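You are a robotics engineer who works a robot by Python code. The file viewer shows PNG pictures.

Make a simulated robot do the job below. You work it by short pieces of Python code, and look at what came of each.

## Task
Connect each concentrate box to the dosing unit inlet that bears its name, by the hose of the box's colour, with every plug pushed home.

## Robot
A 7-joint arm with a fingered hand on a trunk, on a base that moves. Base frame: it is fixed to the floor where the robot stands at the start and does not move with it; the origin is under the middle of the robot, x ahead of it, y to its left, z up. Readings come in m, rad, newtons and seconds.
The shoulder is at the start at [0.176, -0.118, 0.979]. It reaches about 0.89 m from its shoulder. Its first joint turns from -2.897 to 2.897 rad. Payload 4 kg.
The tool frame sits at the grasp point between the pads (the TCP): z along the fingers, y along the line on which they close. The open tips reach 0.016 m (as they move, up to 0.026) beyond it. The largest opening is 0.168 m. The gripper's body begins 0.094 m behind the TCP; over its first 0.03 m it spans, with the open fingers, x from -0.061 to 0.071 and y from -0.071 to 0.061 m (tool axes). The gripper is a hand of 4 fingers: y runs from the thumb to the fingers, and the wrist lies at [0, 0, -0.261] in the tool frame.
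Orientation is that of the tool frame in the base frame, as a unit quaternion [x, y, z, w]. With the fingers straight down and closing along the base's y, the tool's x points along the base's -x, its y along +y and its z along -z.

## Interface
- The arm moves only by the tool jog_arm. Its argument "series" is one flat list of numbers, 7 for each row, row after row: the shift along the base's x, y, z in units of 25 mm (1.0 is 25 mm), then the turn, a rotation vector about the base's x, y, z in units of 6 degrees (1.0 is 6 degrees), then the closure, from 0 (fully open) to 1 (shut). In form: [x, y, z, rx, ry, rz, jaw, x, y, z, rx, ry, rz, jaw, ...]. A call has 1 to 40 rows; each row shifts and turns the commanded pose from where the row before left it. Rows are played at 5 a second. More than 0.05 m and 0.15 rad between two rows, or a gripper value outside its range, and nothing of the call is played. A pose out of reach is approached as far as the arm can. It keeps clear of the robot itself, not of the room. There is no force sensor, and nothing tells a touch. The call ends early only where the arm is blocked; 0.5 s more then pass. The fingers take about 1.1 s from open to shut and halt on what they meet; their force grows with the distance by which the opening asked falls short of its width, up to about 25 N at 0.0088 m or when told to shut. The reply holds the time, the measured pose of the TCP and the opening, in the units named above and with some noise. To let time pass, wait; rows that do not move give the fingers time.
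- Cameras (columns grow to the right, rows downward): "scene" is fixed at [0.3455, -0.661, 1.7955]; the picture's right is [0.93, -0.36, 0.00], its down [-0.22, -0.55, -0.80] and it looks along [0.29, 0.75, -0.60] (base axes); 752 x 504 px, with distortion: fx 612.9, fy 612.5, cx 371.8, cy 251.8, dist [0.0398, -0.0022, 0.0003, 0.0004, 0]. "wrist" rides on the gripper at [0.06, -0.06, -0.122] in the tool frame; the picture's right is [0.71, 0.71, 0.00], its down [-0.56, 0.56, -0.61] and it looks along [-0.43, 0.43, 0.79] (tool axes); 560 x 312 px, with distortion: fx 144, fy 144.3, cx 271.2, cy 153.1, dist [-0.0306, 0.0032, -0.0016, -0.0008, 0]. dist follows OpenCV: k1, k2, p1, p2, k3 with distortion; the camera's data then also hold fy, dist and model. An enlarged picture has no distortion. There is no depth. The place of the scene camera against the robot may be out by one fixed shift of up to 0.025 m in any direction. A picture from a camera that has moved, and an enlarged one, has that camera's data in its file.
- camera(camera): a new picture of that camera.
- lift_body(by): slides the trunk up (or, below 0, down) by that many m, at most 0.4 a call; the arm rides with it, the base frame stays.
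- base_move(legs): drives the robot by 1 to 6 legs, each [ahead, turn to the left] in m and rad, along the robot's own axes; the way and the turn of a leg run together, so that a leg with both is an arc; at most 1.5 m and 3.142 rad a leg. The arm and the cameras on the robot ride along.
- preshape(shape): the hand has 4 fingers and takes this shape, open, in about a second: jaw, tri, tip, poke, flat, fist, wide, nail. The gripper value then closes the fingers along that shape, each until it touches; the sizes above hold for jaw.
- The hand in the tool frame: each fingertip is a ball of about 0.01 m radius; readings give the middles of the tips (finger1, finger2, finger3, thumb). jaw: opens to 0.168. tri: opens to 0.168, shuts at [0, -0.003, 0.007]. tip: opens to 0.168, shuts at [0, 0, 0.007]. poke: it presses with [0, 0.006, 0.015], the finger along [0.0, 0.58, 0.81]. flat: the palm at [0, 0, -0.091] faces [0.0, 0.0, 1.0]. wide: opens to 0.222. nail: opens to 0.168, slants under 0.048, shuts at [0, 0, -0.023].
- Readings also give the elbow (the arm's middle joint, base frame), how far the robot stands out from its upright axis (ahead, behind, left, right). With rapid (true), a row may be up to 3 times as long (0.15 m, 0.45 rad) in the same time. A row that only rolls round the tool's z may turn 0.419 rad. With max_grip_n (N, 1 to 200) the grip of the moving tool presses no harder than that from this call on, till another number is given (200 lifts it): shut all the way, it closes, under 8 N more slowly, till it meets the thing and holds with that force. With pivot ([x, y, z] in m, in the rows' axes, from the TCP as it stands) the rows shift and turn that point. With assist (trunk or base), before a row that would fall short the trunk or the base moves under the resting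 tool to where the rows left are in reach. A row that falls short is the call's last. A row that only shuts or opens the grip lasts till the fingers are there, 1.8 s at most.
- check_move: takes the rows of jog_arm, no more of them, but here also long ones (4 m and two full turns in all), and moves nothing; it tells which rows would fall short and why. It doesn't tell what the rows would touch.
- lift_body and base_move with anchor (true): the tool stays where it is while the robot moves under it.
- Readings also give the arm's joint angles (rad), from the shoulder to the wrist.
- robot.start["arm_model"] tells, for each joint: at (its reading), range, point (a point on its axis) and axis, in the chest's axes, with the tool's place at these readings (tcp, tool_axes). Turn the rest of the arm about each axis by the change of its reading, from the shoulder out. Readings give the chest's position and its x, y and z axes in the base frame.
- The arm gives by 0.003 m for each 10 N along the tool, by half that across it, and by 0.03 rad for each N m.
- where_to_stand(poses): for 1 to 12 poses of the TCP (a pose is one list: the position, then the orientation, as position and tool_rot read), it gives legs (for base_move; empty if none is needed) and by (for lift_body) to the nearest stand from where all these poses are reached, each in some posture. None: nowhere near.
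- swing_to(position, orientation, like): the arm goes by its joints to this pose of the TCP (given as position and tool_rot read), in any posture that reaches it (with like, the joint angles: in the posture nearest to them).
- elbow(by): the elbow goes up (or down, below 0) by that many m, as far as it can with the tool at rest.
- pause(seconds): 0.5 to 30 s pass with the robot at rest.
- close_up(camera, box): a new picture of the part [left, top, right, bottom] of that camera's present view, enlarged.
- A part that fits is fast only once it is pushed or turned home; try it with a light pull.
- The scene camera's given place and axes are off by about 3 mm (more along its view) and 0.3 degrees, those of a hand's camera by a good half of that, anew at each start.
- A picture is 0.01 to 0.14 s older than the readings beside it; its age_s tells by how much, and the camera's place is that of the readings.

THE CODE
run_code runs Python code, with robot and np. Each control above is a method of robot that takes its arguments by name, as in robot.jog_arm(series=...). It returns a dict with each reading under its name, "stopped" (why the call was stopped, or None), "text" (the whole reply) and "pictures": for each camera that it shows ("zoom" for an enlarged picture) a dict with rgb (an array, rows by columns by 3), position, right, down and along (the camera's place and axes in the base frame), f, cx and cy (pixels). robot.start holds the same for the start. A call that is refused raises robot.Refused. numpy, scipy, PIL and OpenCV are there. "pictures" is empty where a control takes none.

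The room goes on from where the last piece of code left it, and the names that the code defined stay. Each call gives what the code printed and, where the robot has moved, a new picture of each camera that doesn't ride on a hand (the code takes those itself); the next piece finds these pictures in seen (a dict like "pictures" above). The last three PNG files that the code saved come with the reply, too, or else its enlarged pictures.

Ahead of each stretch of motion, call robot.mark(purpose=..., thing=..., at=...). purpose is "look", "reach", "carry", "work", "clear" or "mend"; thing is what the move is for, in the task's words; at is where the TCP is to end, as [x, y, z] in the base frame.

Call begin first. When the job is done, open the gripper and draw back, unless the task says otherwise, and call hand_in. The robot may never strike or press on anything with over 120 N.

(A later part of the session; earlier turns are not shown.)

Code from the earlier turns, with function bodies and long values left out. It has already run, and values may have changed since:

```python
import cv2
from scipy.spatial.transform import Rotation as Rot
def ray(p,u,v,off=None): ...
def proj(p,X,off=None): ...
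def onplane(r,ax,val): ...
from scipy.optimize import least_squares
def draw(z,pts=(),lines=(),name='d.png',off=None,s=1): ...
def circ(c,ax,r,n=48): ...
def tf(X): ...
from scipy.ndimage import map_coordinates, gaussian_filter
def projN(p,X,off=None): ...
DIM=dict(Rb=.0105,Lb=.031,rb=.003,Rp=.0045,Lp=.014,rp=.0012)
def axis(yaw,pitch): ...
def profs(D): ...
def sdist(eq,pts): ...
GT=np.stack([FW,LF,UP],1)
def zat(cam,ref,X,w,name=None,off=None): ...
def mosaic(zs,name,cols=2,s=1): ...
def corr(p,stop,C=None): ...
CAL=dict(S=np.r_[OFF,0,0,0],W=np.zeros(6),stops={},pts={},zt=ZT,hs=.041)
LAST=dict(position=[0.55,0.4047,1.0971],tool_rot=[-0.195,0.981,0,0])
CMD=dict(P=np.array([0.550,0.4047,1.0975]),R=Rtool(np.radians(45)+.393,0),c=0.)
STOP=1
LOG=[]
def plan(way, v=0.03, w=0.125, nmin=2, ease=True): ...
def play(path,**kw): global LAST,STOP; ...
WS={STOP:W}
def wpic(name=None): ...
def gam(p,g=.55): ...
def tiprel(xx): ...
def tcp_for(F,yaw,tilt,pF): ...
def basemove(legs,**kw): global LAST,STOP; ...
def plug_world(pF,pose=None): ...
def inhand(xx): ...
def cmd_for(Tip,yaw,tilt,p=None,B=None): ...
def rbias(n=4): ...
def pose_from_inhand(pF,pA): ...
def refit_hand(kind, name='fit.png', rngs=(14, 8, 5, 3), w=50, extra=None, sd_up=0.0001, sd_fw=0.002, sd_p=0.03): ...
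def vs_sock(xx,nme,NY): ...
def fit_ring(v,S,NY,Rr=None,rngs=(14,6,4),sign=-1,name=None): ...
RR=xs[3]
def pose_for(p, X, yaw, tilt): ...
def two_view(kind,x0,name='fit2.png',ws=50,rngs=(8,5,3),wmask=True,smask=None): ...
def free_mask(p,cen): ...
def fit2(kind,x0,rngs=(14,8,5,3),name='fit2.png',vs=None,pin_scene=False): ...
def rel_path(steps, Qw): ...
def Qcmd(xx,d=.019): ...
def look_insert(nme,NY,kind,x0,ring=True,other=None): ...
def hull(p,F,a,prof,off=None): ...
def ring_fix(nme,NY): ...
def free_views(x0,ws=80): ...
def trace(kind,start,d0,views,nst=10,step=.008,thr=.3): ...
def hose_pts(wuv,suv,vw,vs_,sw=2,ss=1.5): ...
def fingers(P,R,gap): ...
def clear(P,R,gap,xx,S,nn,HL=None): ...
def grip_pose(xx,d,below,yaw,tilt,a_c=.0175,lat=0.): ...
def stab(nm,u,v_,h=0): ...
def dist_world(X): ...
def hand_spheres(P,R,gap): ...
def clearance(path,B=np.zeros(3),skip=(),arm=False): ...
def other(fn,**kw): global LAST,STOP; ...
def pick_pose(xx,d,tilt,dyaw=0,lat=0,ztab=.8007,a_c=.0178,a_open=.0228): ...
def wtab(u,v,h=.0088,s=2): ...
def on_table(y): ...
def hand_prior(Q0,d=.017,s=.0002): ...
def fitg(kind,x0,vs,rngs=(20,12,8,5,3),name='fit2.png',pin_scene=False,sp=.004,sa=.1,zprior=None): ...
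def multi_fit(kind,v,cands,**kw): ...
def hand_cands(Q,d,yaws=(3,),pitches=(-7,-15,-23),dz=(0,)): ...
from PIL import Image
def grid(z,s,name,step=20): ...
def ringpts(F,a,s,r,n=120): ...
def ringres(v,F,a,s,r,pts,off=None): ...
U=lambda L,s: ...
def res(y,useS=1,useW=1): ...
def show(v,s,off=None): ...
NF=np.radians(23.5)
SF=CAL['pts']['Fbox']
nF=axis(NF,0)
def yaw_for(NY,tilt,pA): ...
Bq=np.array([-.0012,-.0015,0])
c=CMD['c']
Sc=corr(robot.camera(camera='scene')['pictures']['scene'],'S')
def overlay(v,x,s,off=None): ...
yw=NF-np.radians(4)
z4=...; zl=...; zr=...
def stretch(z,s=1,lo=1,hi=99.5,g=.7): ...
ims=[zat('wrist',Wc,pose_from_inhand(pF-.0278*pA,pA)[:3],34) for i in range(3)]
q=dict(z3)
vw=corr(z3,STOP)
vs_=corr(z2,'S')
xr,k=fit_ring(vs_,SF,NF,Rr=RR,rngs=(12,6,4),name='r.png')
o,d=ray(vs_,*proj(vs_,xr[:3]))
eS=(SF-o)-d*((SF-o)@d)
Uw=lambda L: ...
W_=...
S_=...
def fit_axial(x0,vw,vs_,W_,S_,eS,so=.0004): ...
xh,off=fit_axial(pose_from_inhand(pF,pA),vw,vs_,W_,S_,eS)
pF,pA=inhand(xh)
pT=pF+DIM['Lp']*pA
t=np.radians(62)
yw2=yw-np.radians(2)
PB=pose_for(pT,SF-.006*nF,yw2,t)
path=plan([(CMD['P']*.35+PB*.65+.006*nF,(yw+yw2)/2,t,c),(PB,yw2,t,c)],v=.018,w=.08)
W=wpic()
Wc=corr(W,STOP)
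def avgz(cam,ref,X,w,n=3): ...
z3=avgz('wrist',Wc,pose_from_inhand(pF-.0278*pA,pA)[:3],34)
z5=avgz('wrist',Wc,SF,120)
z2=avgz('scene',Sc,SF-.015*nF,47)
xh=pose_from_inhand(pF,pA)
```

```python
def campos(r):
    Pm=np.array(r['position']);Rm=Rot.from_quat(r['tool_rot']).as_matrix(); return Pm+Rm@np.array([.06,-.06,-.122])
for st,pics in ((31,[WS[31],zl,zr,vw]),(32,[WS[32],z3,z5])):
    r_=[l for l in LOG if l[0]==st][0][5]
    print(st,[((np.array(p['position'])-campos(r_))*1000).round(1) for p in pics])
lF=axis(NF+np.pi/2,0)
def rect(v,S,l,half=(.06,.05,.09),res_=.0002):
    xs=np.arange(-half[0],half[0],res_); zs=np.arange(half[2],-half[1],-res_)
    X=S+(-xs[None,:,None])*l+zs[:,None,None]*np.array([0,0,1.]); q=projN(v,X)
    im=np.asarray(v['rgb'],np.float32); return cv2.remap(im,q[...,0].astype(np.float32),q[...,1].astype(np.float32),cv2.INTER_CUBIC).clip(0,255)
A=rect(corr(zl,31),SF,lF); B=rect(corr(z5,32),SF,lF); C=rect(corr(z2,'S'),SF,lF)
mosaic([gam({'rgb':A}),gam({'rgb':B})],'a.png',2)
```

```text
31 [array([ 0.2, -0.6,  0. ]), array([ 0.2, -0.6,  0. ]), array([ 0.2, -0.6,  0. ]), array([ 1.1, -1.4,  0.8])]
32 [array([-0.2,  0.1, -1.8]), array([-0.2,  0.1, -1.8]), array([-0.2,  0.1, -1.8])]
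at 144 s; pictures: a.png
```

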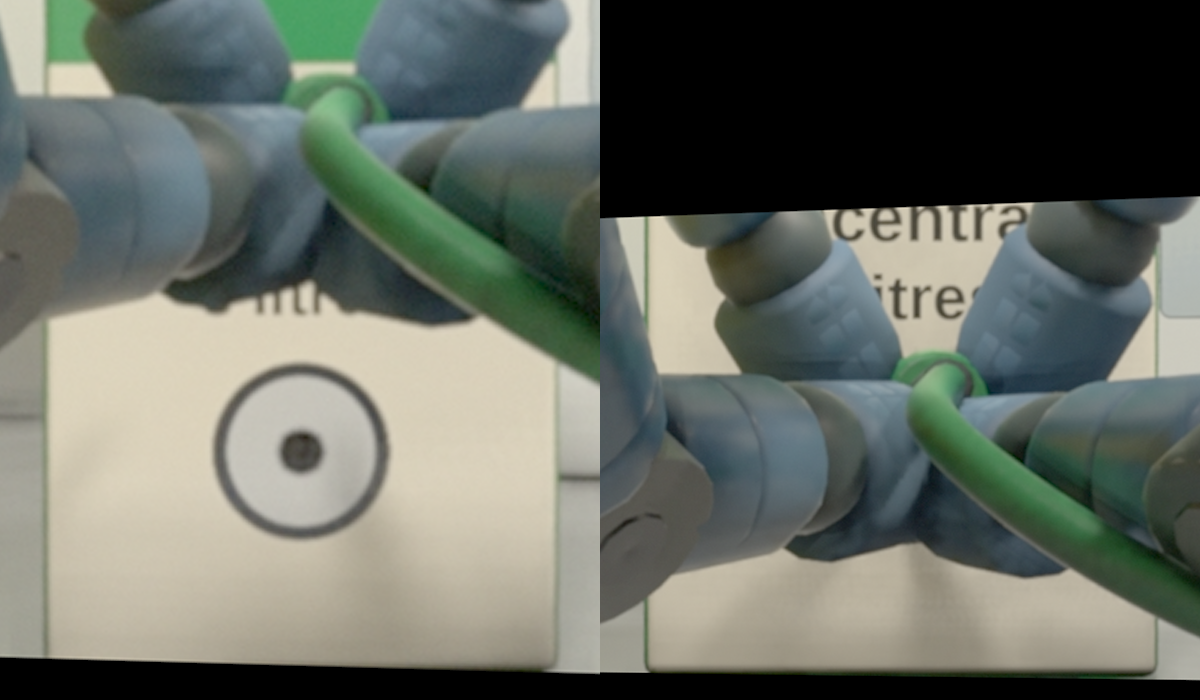

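```python
Ms=[];ps=[]
for st,W in WS.items():
    L=[l for l in LOG if l[0]==st]
    if not L: continue
    A_=np.stack([W['right'],W['down'],W['along']],1); Ms.append(Rot.from_matrix(L[0][4].T@A_)); ps.append(L[0][4].T@(np.array(W['position'])-L[0][3]))
ps=np.array(ps); qs=np.array([m.as_quat()*np.sign(m.as_quat()@Ms[0].as_quat()) for m in Ms]); MR=Rot.from_quat(np.median(qs,0)).as_matrix(); MP=np.median(ps,0)
print(MP,MR,len(ps),ps.std(0))
def true_pose():
    W=WS.get(STOP); e=CAL['stops'].get(STOP,np.zeros(6))
    if W is None: Pm=np.array(LAST['position']);Rm=Rot.from_quat(LAST['tool_rot']).as_matrix()
    else:
        Rm=Rot.from_matrix(np.stack([W['right'],W['down'],W['along']],1)).as_matrix()@MR.T; Pm=np.array(W['position'])-Rm@MP
    return Pm+e[:3],Rot.from_rotvec(e[3:]).as_matrix()@Rm
print(true_pose()[0]-CMD['P'],Rot.from_matrix(true_pose()[1]@CMD['R'].T).as_rotvec())
z6=avgz('wrist',Wc,SF+[0,0,.003],150); print(np.array(z6['position'])-WS[32]['position'])
D_=rect(corr(z6,32),SF,lF)
zs_=avgz('scene',Sc,SF+[0,0,.02],70); Cs=corr(zs_,'S'); Cs['position']=Cs['position']+eS; C=rect(Cs,SF,lF)
mosaic([gam({'rgb':A}),gam({'rgb':D_}),gam({'rgb':C})],'a.png',3)
def prof_edge(im,x0,x1,y0,y1,ax):
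    g=im[y0:y1,x0:x1].mean(2).mean(1-ax); d=np.abs(np.gradient(gaussian_filter(g,1))); i=d.argmax(); w=d[max(i-3,0):i+4]; k=np.arange(max(i-3,0),max(i-3,0)+len(w)); return (y0 if ax==0 else x0)+(w*k).sum()/w.sum()
for nm,im in (('ref',A),('now',D_),('scene',C)):
    print(nm,'L',prof_edge(im,44,60,600,640,1).round(1),'R',prof_edge(im,545,558,630,650,1).round(1),'bottom',prof_edge(im,520,545,655,671,0).round(1),'baseline t',prof_edge(im,279,284,305,330,0).round(1),prof_edge(im,313,318,305,330,0).round(1))
```

```text
[ 0.0601 -0.0609 -0.1215] [[ 0.7074 -0.5576 -0.4344]
 [ 0.7068  0.5579  0.4349]
 [-0.0002 -0.6147  0.7888]] 31 [0.001  0.0008 0.0009]
[-0.0009 -0.0008  0.0002] [ 0.0027 -0.0066 -0.0005]
[0. 0. 0.]
ref L 48.5 R 553.0 bottom 665.9 baseline t 314.0 313.9
now L 48.5 R 553.1 bottom 667.7 baseline t 308.1 318.3
code96:20: RuntimeWarning: invalid value encountered in scalar divide
  g=im[y0:y1,x0:x1].mean(2).mean(1-ax); d=np.abs(np.gradient(gaussian_filter(g,1))); i=d.argmax(); w=d[max(i-3,0):i+4]; k=np.arange(max(i-3,0),max(i-3,0)+len(w)); return (y0 if ax==0 else x0)+(w*k).sum()/w.sum()
scene L 52.6 R nan bottom nan baseline t 314.1 314.7
at 144 s; pictures: a.png
```

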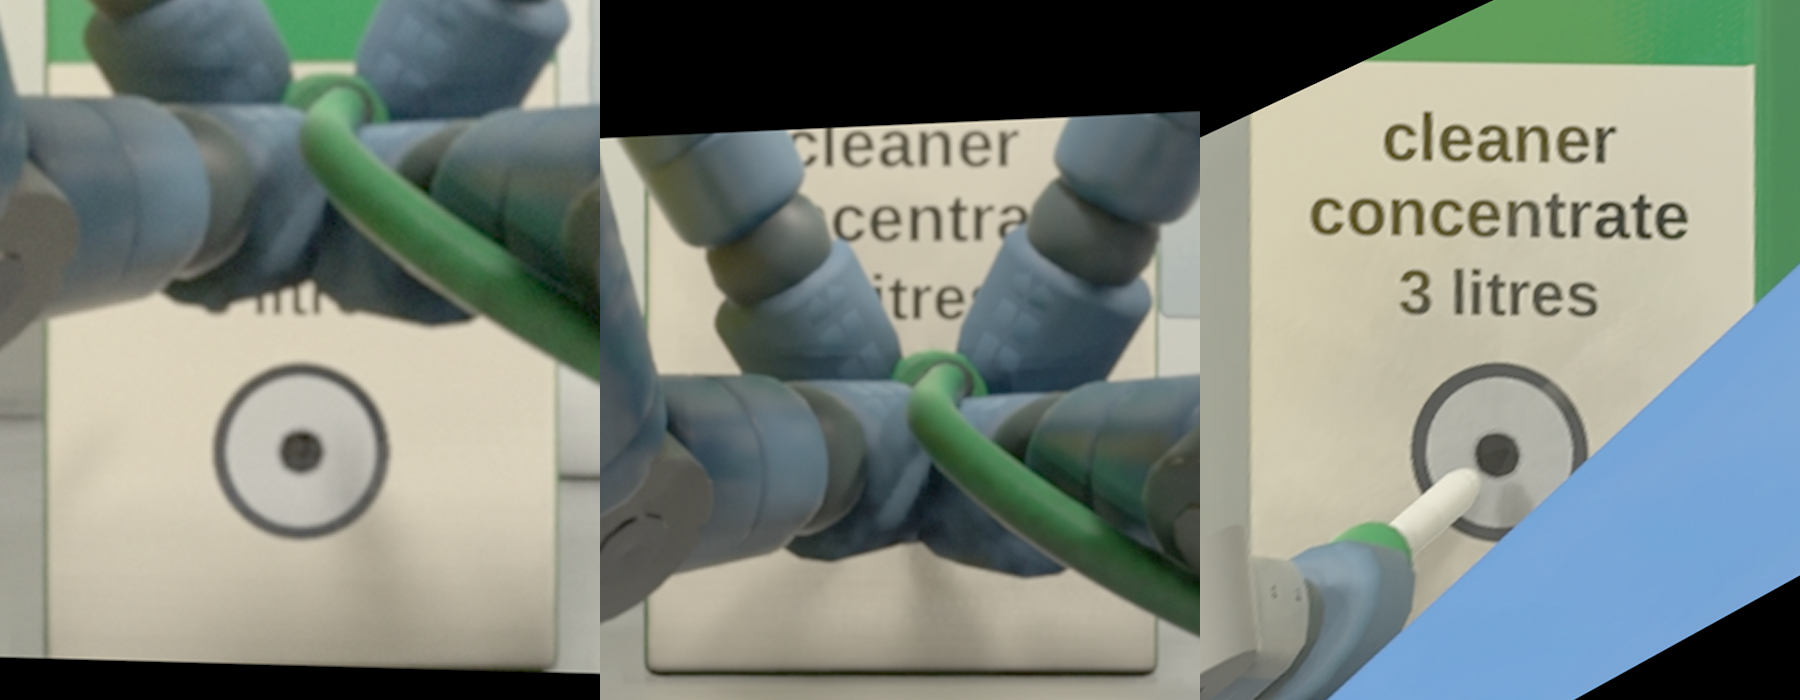

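```python
L31=[l for l in LOG if l[0]==31][0]; e=CAL['stops'][31]; P_,R_=L31[3]+e[:3],L31[4]
F31=P_+R_@GT@pF; a31=R_@GT@pA; x31=np.r_[F31,np.arctan2(a31[1],a31[0]),np.arcsin(a31[2])]
STOP=31; pF,pA=inhand(x31); STOP=32
CAL['stops'][32]=np.array([0,0,.0007,0,0,0])
xh=pose_from_inhand(pF,pA); vs_sock(xh,'Fbox',NF)
vw=corr(z3,32); vs_=corr(z2,'S')
W_=dict(rel=U([(459,285),(449,333),(456,384),(494,421),(547,438),(600,428),(641,392)],2),flat=U([(748,376),(713,416)],2),
 sil=U([(490,443),(525,461),(570,470),(615,473),(665,468),(705,458),(730,447),(745,437)],2),base=U([(702,333),(678,360)],2))
S_=dict(pin=U([(742,443),(775,428),(805,413),(826,405),(848,413),(864,433),(872,456),(869,479),(856,494),(820,512),(785,529)],2),
 sil=U([(660,418),(680,415),(705,422),(728,442),(750,470),(764,500),(770,520),(520,713)],2),rel=U([(327,645),(352,648),(372,675),(376,708)],2))
xh,off=fit_axial(xh,vw,vs_,W_,S_,eS)
pF,pA=inhand(xh); T=vs_sock(xh,'Fbox',NF)
Image.fromarray(overlay(vw,xh,2)).save('a.png'); Image.fromarray(overlay(vs_,xh,2,off)).save('b.png')
```

```text
in hand: F [ 0.0159 -0.0004 -0.0282] yaw 16.4 pitch -65.8
tip vs socket mm: along -6.7 left -1.1 up 0.4 | yaw 0.6 pitch -4.3
[ 0.  -0.5 -1.   0.3  0.1  0.  -0.   0.  -0.1 -0.1 -0.1  2.4  1.3  0.3
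 -0.6 -1.5  1.8  2.2 -1.  -1.3 -1.4 -0.9 -1.9 -1.7 -0.7  1.   1.9  1.9
  0.1 -3.  -2.6 -1.7 -0.4  0.2  0.7 -0.1 -0.  -0.2 -0.3 -1.2 -0.3 -0.4
  0.1  0.6  1.   1.   0.9  0.3  0.   0.5  0.7]
sd [0.0004 0.0002 0.0002 0.0054 0.0051] off [ 0.005  -0.2127 -0.39    3.8267]
in hand: F [ 0.0161 -0.0005 -0.0288] yaw 16.7 pitch -66.2
tip vs socket mm: along -6.1 left -1.2 up 0.2 | yaw 0.6 pitch -4.7
at 144 s; pictures: a.png, b.png
```

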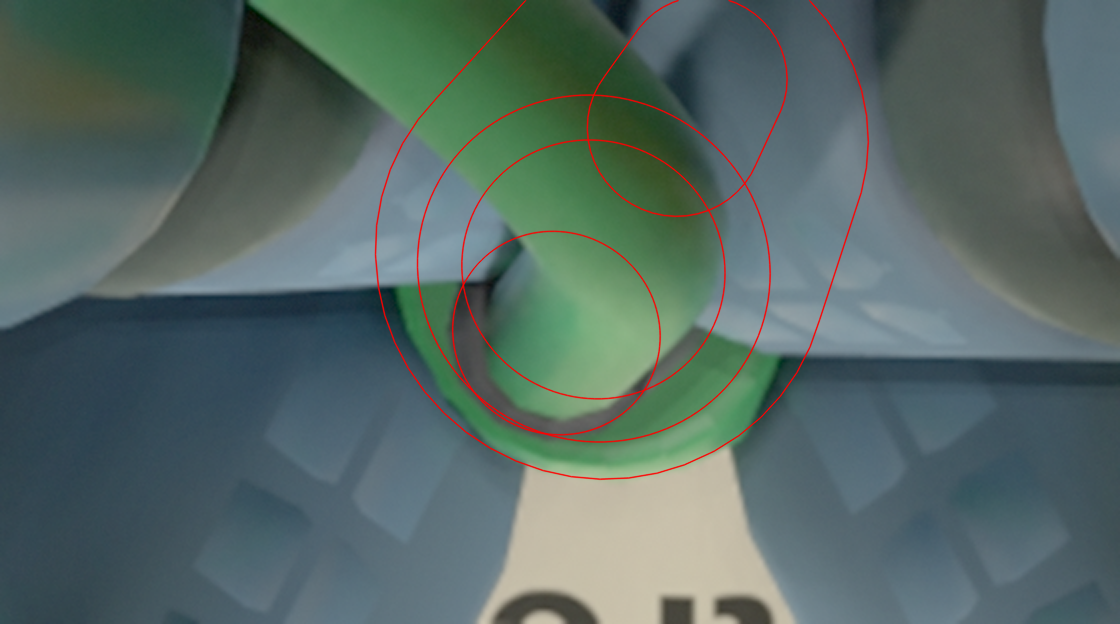

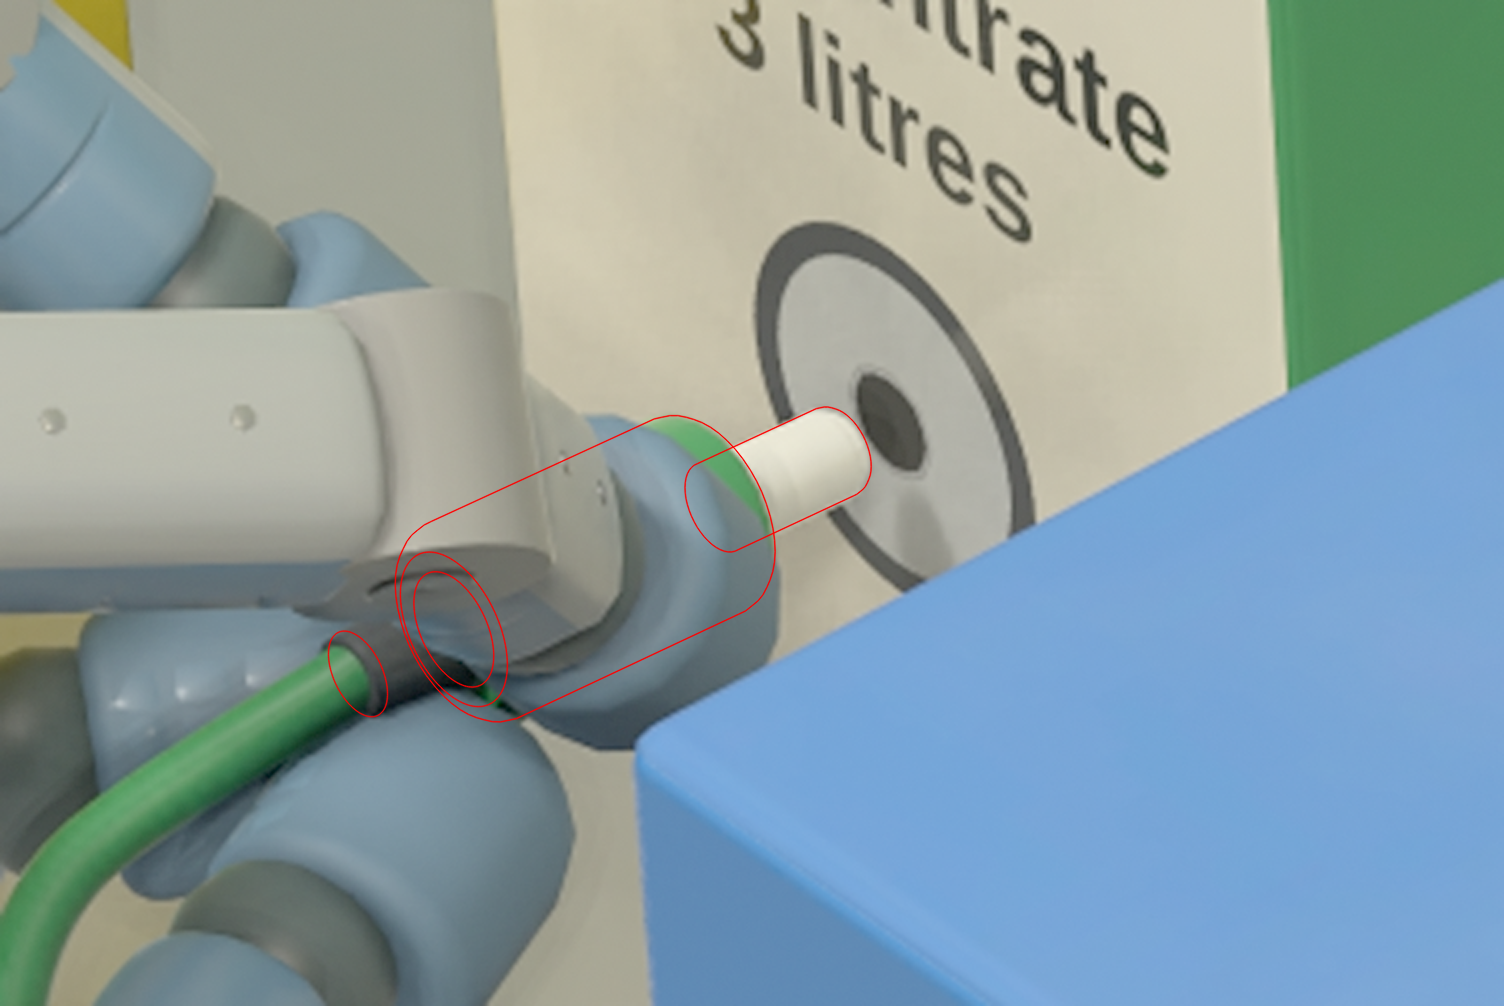

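```python
robot.mark(purpose='work',thing='push the green plug into the FLOOR box',at=[float(v) for v in CMD['P']+.021*nF])
P0=CMD['P'].copy(); R0=CMD['R'].copy()
steps=[(.002,.0012,0),(.004,.0012,0),(.006,.0012,0),(.008,.0012,-.0002),(.0095,.0012,-.0004),(.011,.0012,-.0007)]
r=play([(P0+a*nF+l*lF+[0,0,u_],R0,c) for a,l,u_ in steps],max_grip_n=25)
W=wpic(); Wc=corr(W,STOP)
z3=avgz('wrist',Wc,pose_from_inhand(pF-.0278*pA,pA)[:3],34,2); z2=avgz('scene',Sc,SF-.015*nF,47,2)
xh=pose_from_inhand(pF,pA); vs_sock(xh,'Fbox',NF)
Image.fromarray(overlay(corr(z3,STOP),xh,2)).save('a.png'); Image.fromarray(overlay(corr(z2,'S'),xh,2,off)).save('b.png')
```

```text
stop 33 t 145.6 stopped None pos [0.6437 0.5762 0.8445] err mm [-2.7 -1.4  0.7] rot err [ 0.0018 -0.0044 -0.0013] gap 0.0179
  q [-1.567, 1.412, 0.717, 2.19, 0.318, -0.817, -0.436] chest [0.1615, 0.1938, 1.0585] tips [[0.0058, 0.0001, 0.0], [0.0002, 0.0183, 0.0048], [-0.0214, 0.0004, 0.0068], [0.0005, -0.0084, 0.0018]]
tip vs socket mm: along 3.8 left 0.5 up -0.8 | yaw 0.5 pitch -4.8
at 146 s; pictures: scene, a.png, b.png
```

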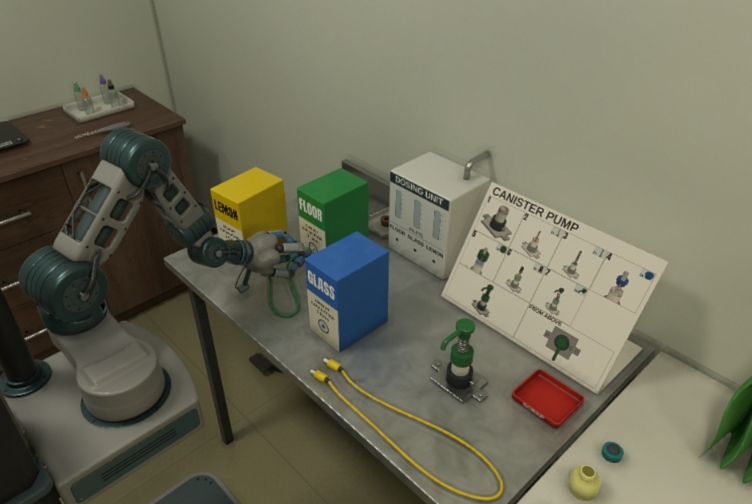

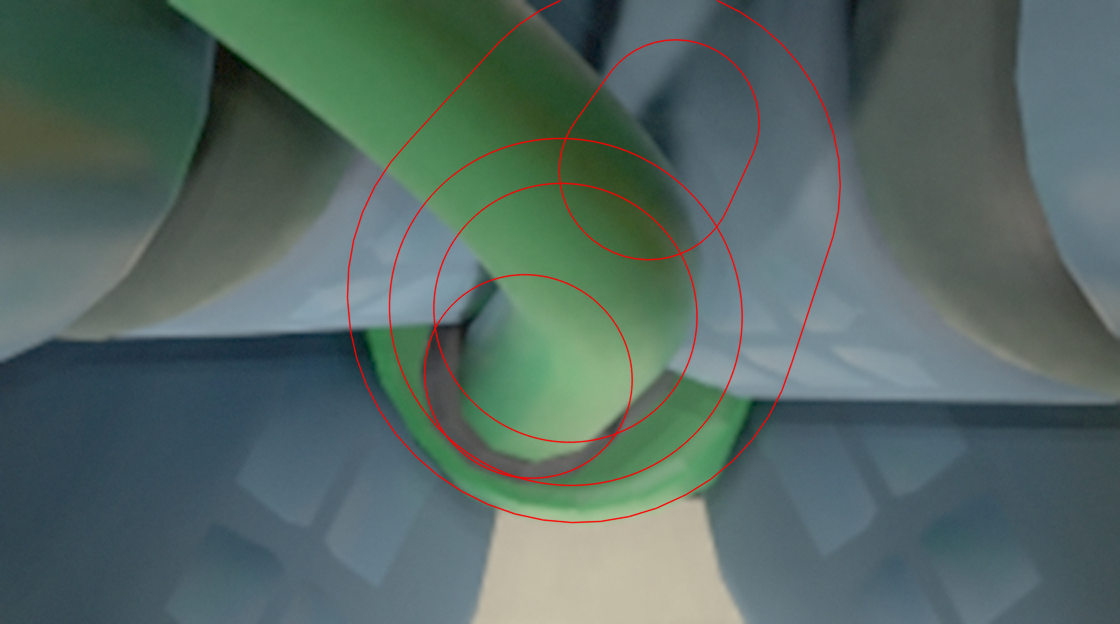

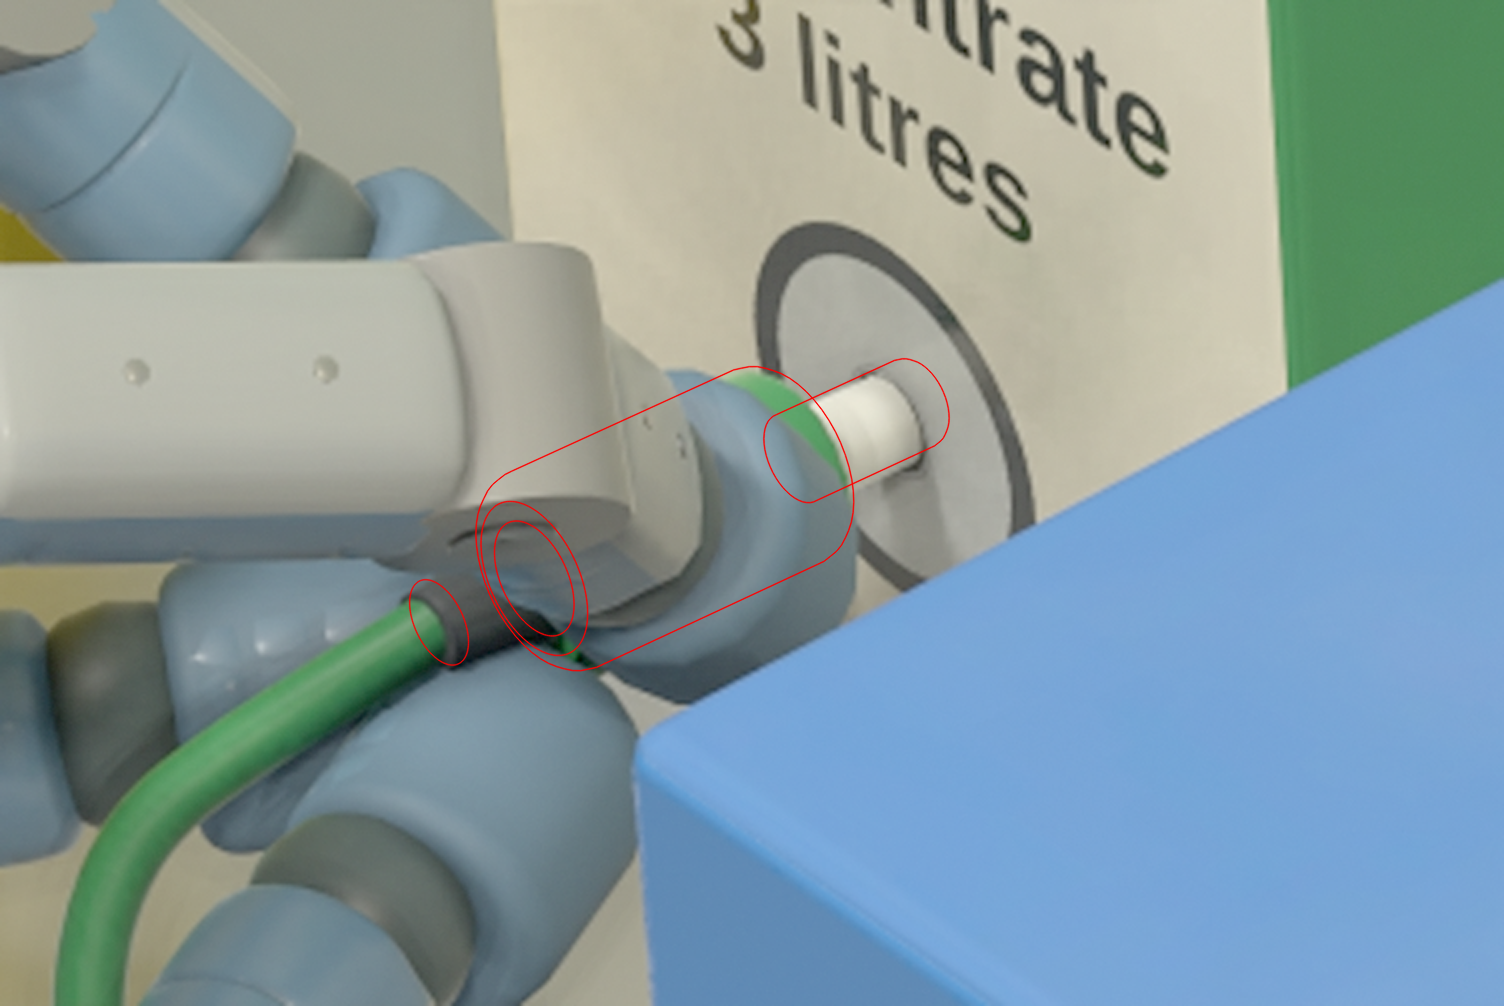

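```python
P1=CMD['P'].copy()
steps=[(.002,-.0004),(.004,-.0008),(.006,-.0012),(.008,-.0015),(.010,-.0018),(.0115,-.002),(.0125,-.002)]
r=play([(P1+a*nF+[0,0,u_],R0,c) for a,u_ in steps],max_grip_n=25)
W=wpic(); Wc=corr(W,STOP)
z3=avgz('wrist',Wc,pose_from_inhand(pF-.0278*pA,pA)[:3],34,2); z2=avgz('scene',Sc,SF-.015*nF,47,2)
xh=pose_from_inhand(pF,pA); vs_sock(xh,'Fbox',NF)
xhome=np.r_[SF-.0005*nF,NF,0]
Image.fromarray(overlay(corr(z3,STOP),xh,2)).save('a.png'); Image.fromarray(overlay(corr(z2,'S'),xhome,2,eS)).save('b.png')
```

```text
stop 34 t 147.2 stopped None pos [0.6506 0.5792 0.8433] err mm [-7.2 -3.4  1.5] rot err [-0.0002 -0.0082 -0.0036] gap 0.0179
  q [-1.55, 1.395, 0.735, 2.164, 0.314, -0.808, -0.443] chest [0.1612, 0.1935, 1.0584] tips [[0.0058, 0.0001, 0.0], [0.0005, 0.0167, 0.0047], [-0.0214, 0.0004, 0.0068], [0.0005, -0.0084, 0.0018]]
tip vs socket mm: along 9.7 left -1.4 up -3.3 | yaw 0.5 pitch -4.7
at 147 s; pictures: scene, a.png, b.png
```

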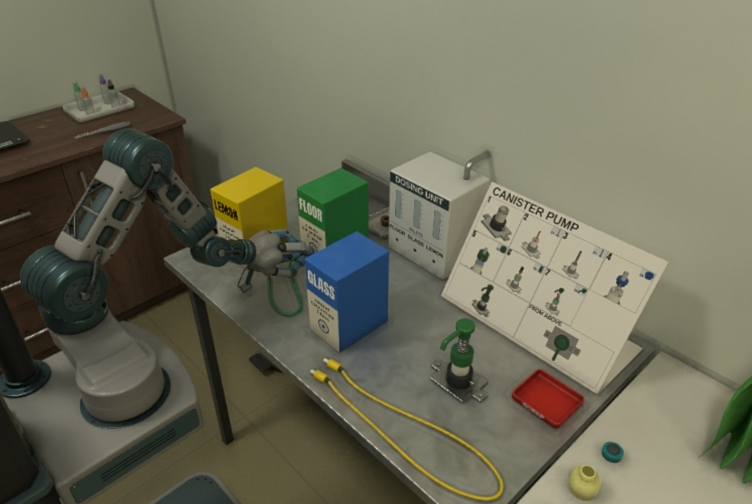

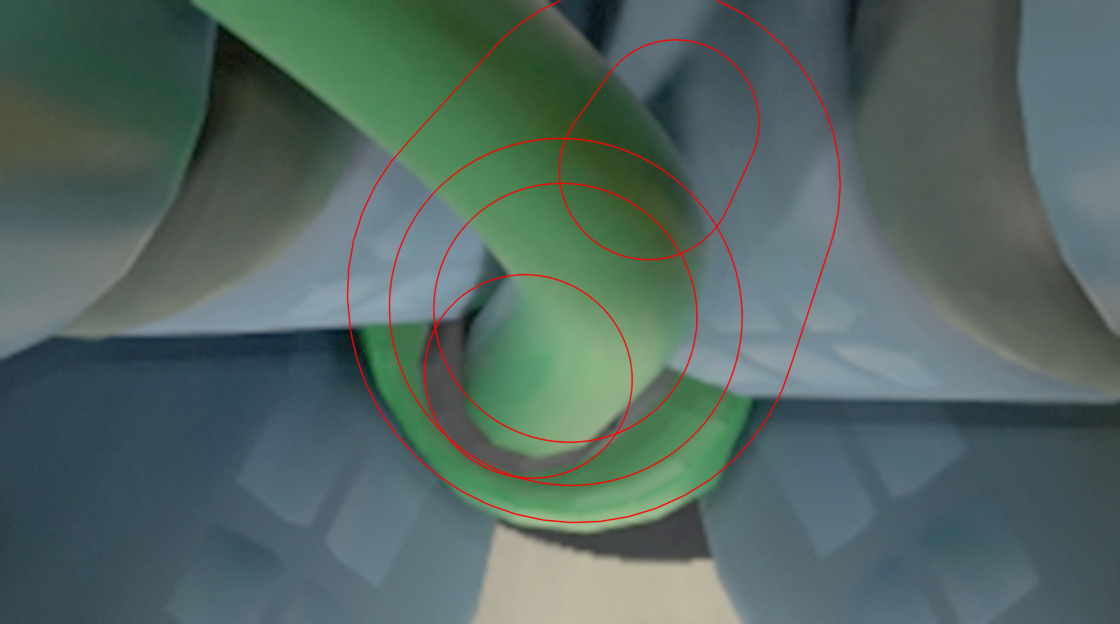

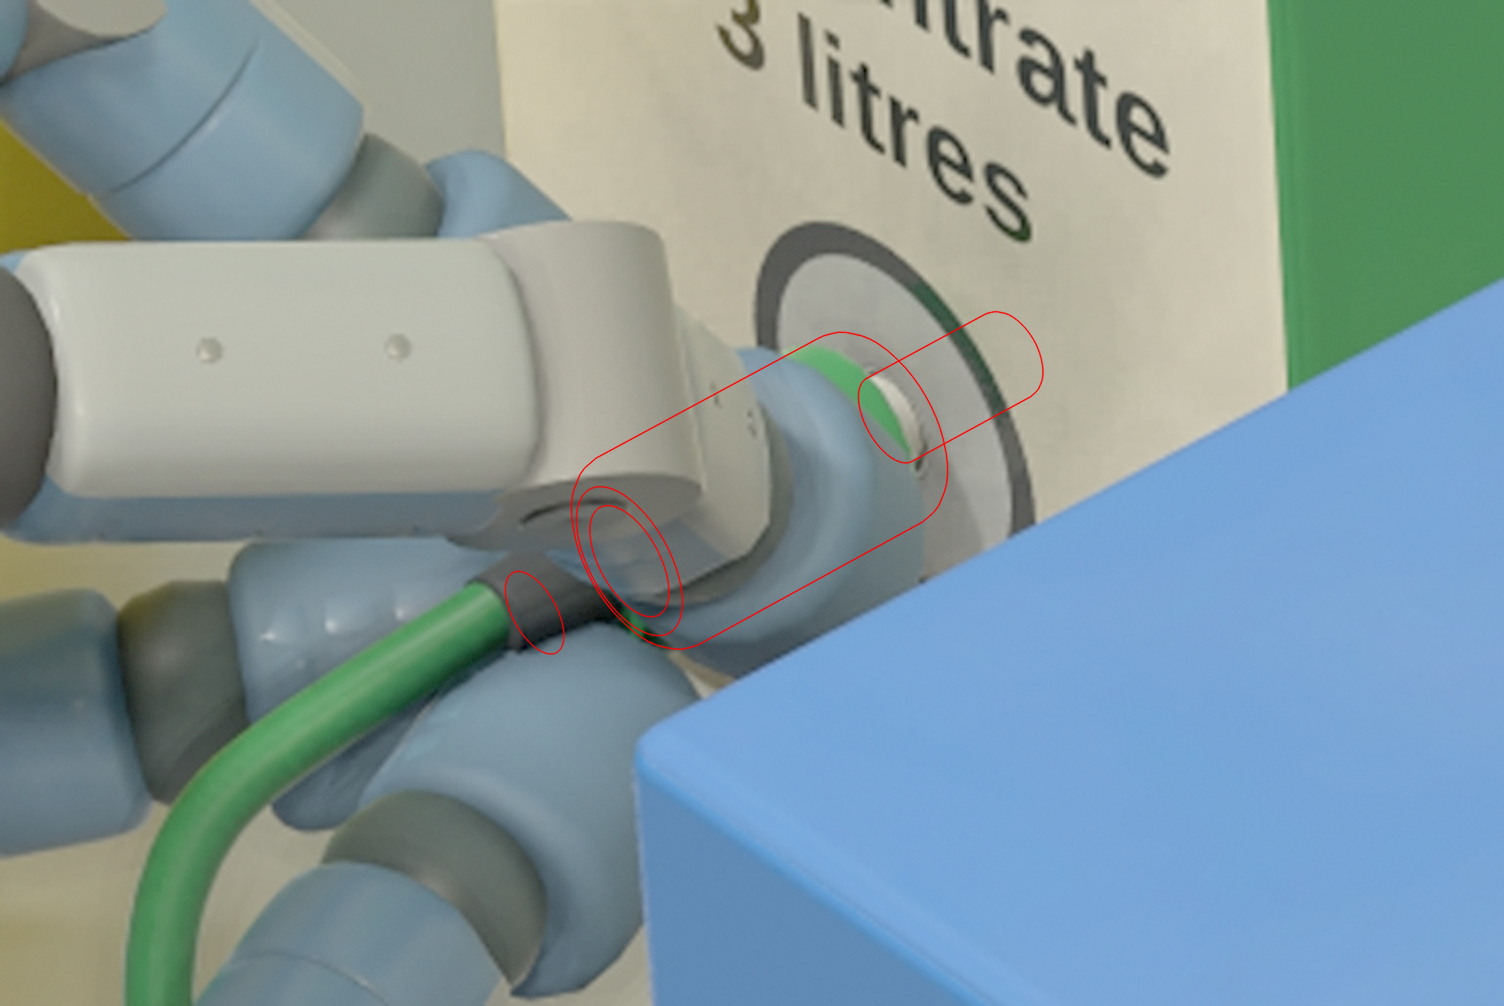

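```python
P2=CMD['P'].copy()
steps=[(.001,-.0006),(.002,-.0012),(.003,-.0015),(.004,-.0015),(.005,-.0015)]
r=play([(P2+a*nF+[0,0,u_],R0,c) for a,u_ in steps],max_grip_n=25)
W=wpic(); Wc=corr(W,STOP)
z3=avgz('wrist',Wc,pose_from_inhand(pF-.0278*pA,pA)[:3],34,2); z2=avgz('scene',Sc,SF-.015*nF,47,2)
xh=pose_from_inhand(pF,pA); vs_sock(xh,'Fbox',NF)
Image.fromarray(overlay(corr(z3,STOP),xh,2)).save('a.png'); Image.fromarray(overlay(corr(z2,'S'),xhome,2,eS)).save('b.png')
```

```text
stop 35 t 148.5 stopped None pos [0.655  0.5797 0.8418] err mm [-7.4 -4.9  1.5] rot err [ 0.0002 -0.0108 -0.0016] gap 0.0179
  q [-1.541, 1.386, 0.745, 2.149, 0.314, -0.805, -0.443] chest [0.1611, 0.1934, 1.0584] tips [[0.0052, -0.0004, 0.0001], [0.0005, 0.0167, 0.0047], [-0.0214, 0.0004, 0.0068], [0.0003, -0.0096, 0.0028]]
tip vs socket mm: along 14.8 left 0.0 up -2.3 | yaw 0.4 pitch -4.5
at 149 s; pictures: scene, a.png, b.png
```

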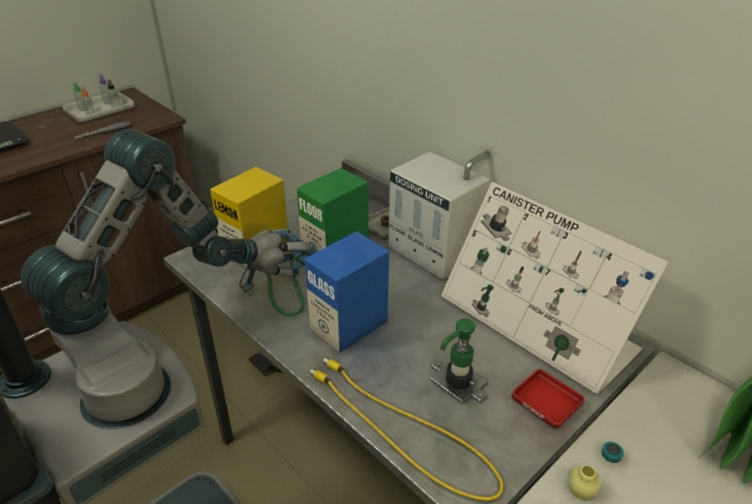

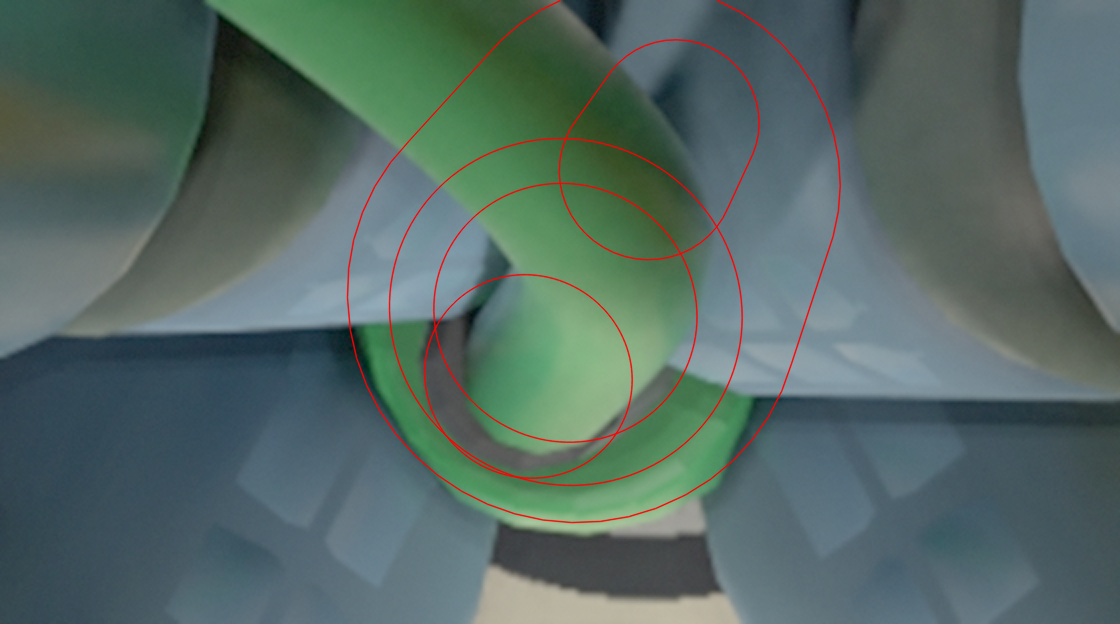

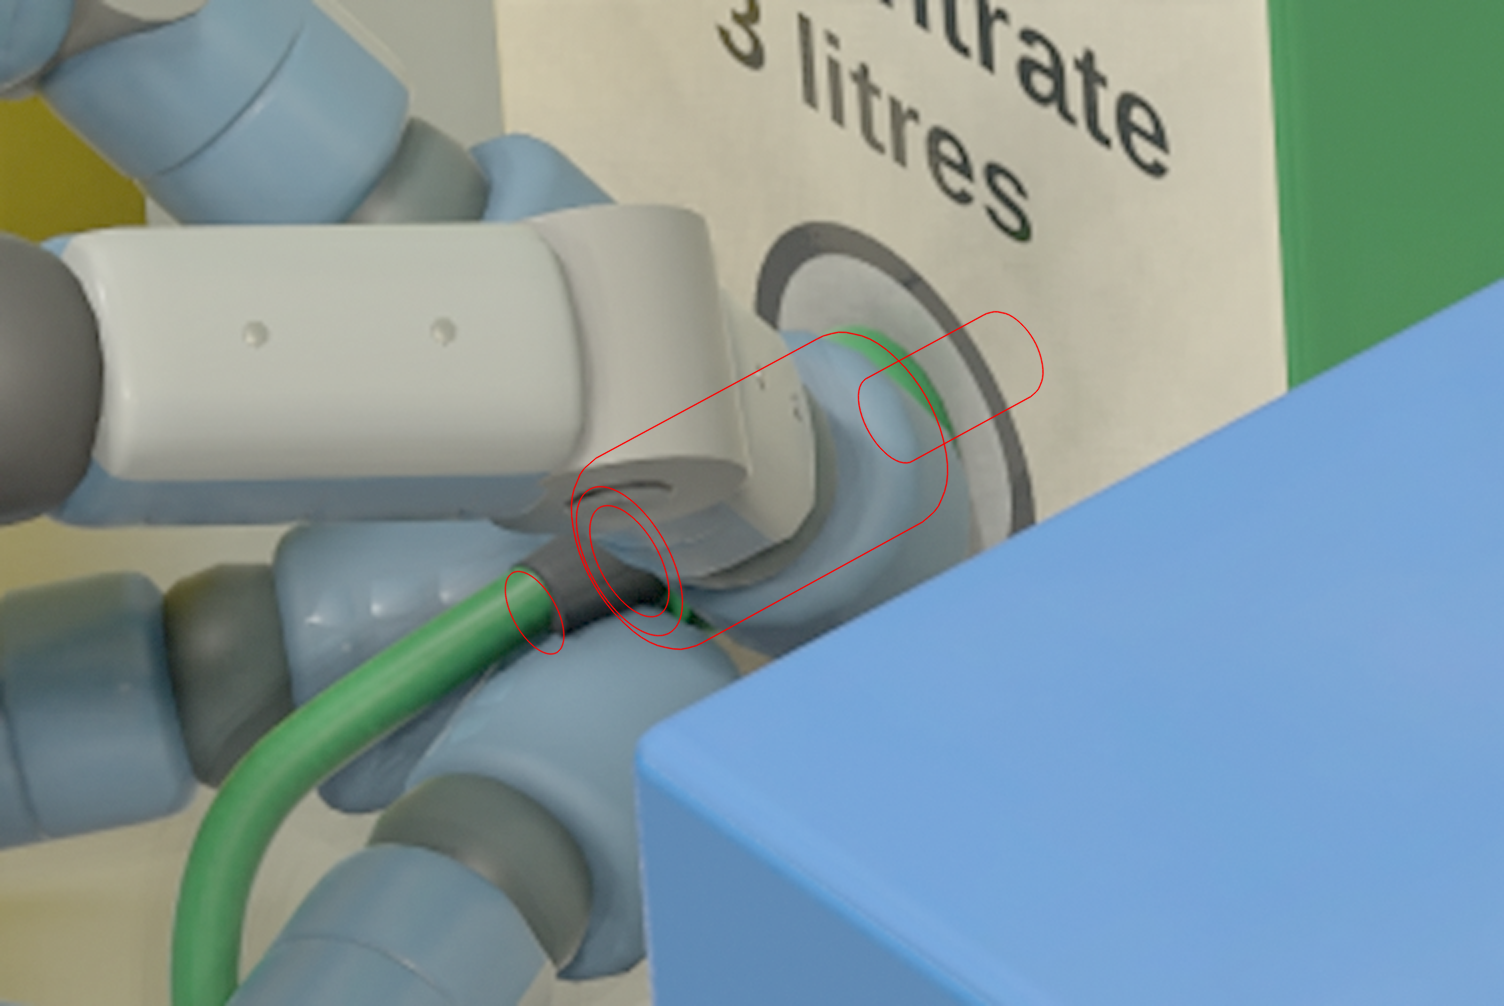

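```python
zA=z2
P3=CMD['P'].copy()
r=play([(P3+a*nF,R0,c) for a in (.001,.002,.002)],max_grip_n=25)
z2=avgz('scene',Sc,SF-.015*nF,47,2); zB=z2
crop=lambda z:stretch({'rgb':np.asarray(z['rgb'])[90:350,230:540]},2.4,1,99.9,.8)
mosaic([crop(zA),crop(zB)],'b.png',2)
def shift(a,b,box):
    x0,y0,x1,y1=box; A=np.asarray(a['rgb'],np.float32)[y0:y1,x0:x1]; B=np.asarray(b['rgb'],np.float32)[y0-12:y1+12,x0-12:x1+12]
    A=cv2.resize(A,None,fx=4,fy=4,interpolation=cv2.INTER_CUBIC); B=cv2.resize(B,None,fx=4,fy=4,interpolation=cv2.INTER_CUBIC)
    m=cv2.matchTemplate(B,A,cv2.TM_CCOEFF_NORMED); j=np.unravel_index(m.argmax(),m.shape); return (np.array(j[::-1])/4-12),round(float(m.max()),3)
print('relief',shift(zA,zB,(252,272,300,312)),'finger',shift(zA,zB,(110,150,240,185)),'label',shift(zA,zB,(400,20,580,100)),'px of 0.15 mm')
```

```text
stop 36 t 149.3 stopped None pos [0.6551 0.5799 0.8416] err mm [-9.1 -5.5  1.3] rot err [ 0.0015 -0.0086 -0.0028] gap 0.0179
  q [-1.539, 1.384, 0.745, 2.147, 0.314, -0.803, -0.442] chest [0.1608, 0.1933, 1.0584] tips [[0.0052, -0.0004, 0.0001], [0.0005, 0.0167, 0.0047], [-0.0214, 0.0004, 0.0068], [0.0003, -0.0096, 0.0028]]
relief (array([-0.25,  0.5 ]), 0.997) finger (array([ 1.25, -0.25]), 0.973) label (array([0., 0.]), 1.0) px of 0.15 mm
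at 149 s; pictures: scene, b.png
```

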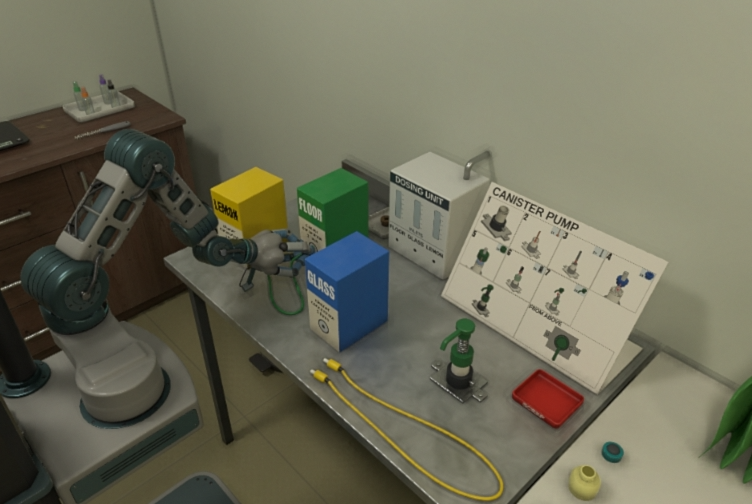

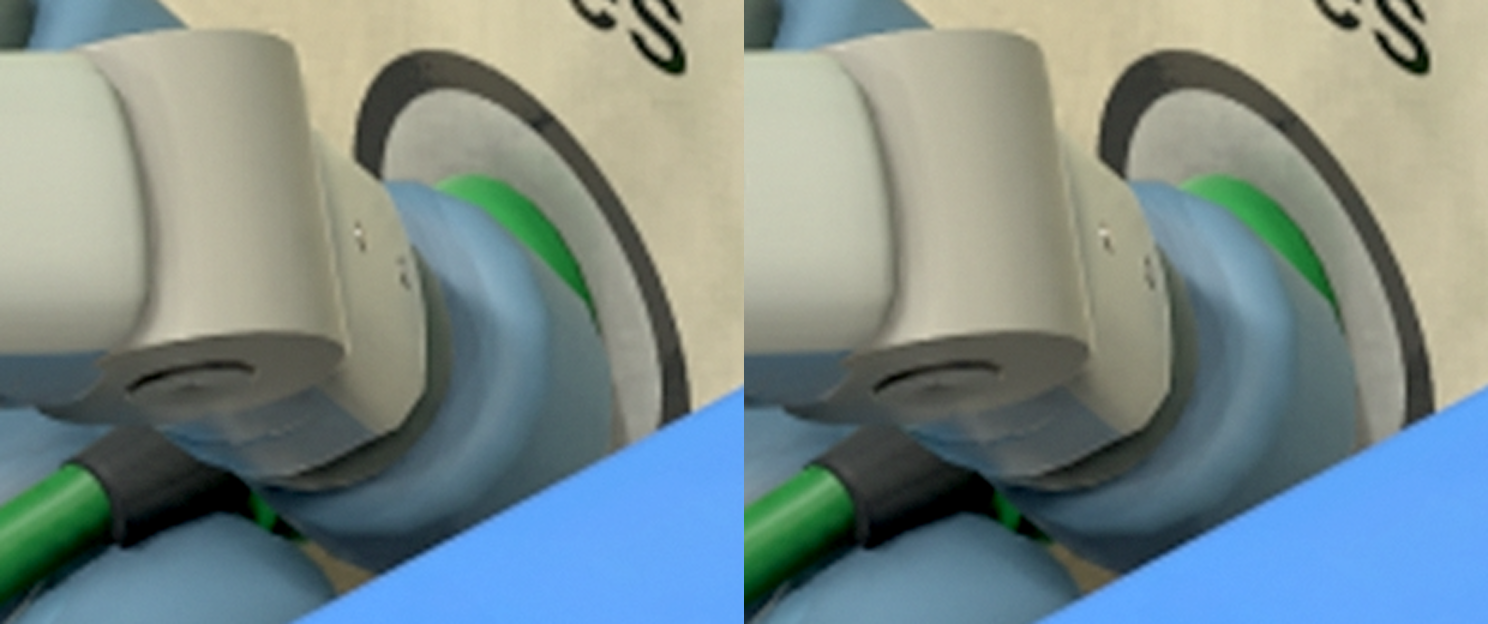

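```python
P4=CMD['P'].copy()
r=play([(P4-a*nF+[0,0,u_],R0,c) for a,u_ in ((.003,.0003),(.006,.0006),(.009,.001),(.0105,.001),(.0115,.001))],max_grip_n=25)
zC=avgz('scene',Sc,SF-.015*nF,47,2)
mosaic([crop(zB),crop(zC)],'b.png',2)
print('relief',shift(zB,zC,(252,272,300,312)),'finger',shift(zB,zC,(110,150,240,185)),'label',shift(zB,zC,(400,20,580,100)),'px of 0.15 mm')
print((np.array(r['position'])-CMD['P']-Bq)@nF)
```

```text
stop 37 t 150.5 stopped None pos [0.6539 0.5803 0.8422] err mm [ 0.2 -0.5  0.9] rot err [ 0.0027 -0.0107 -0.0024] gap 0.018
  q [-1.545, 1.388, 0.738, 2.159, 0.316, -0.812, -0.438] chest [0.162, 0.194, 1.0582] tips [[0.0052, -0.0004, 0.0001], [0.0005, 0.0167, 0.0047], [-0.0214, 0.0004, 0.0068], [0.0003, -0.0096, 0.0028]]
relief (array([-0.25, -3.  ]), 0.992) finger (array([-4.  ,  0.75]), 0.977) label (array([0., 0.]), 0.999) px of 0.15 mm
0.0016792548776210891
at 151 s; pictures: scene, b.png
```

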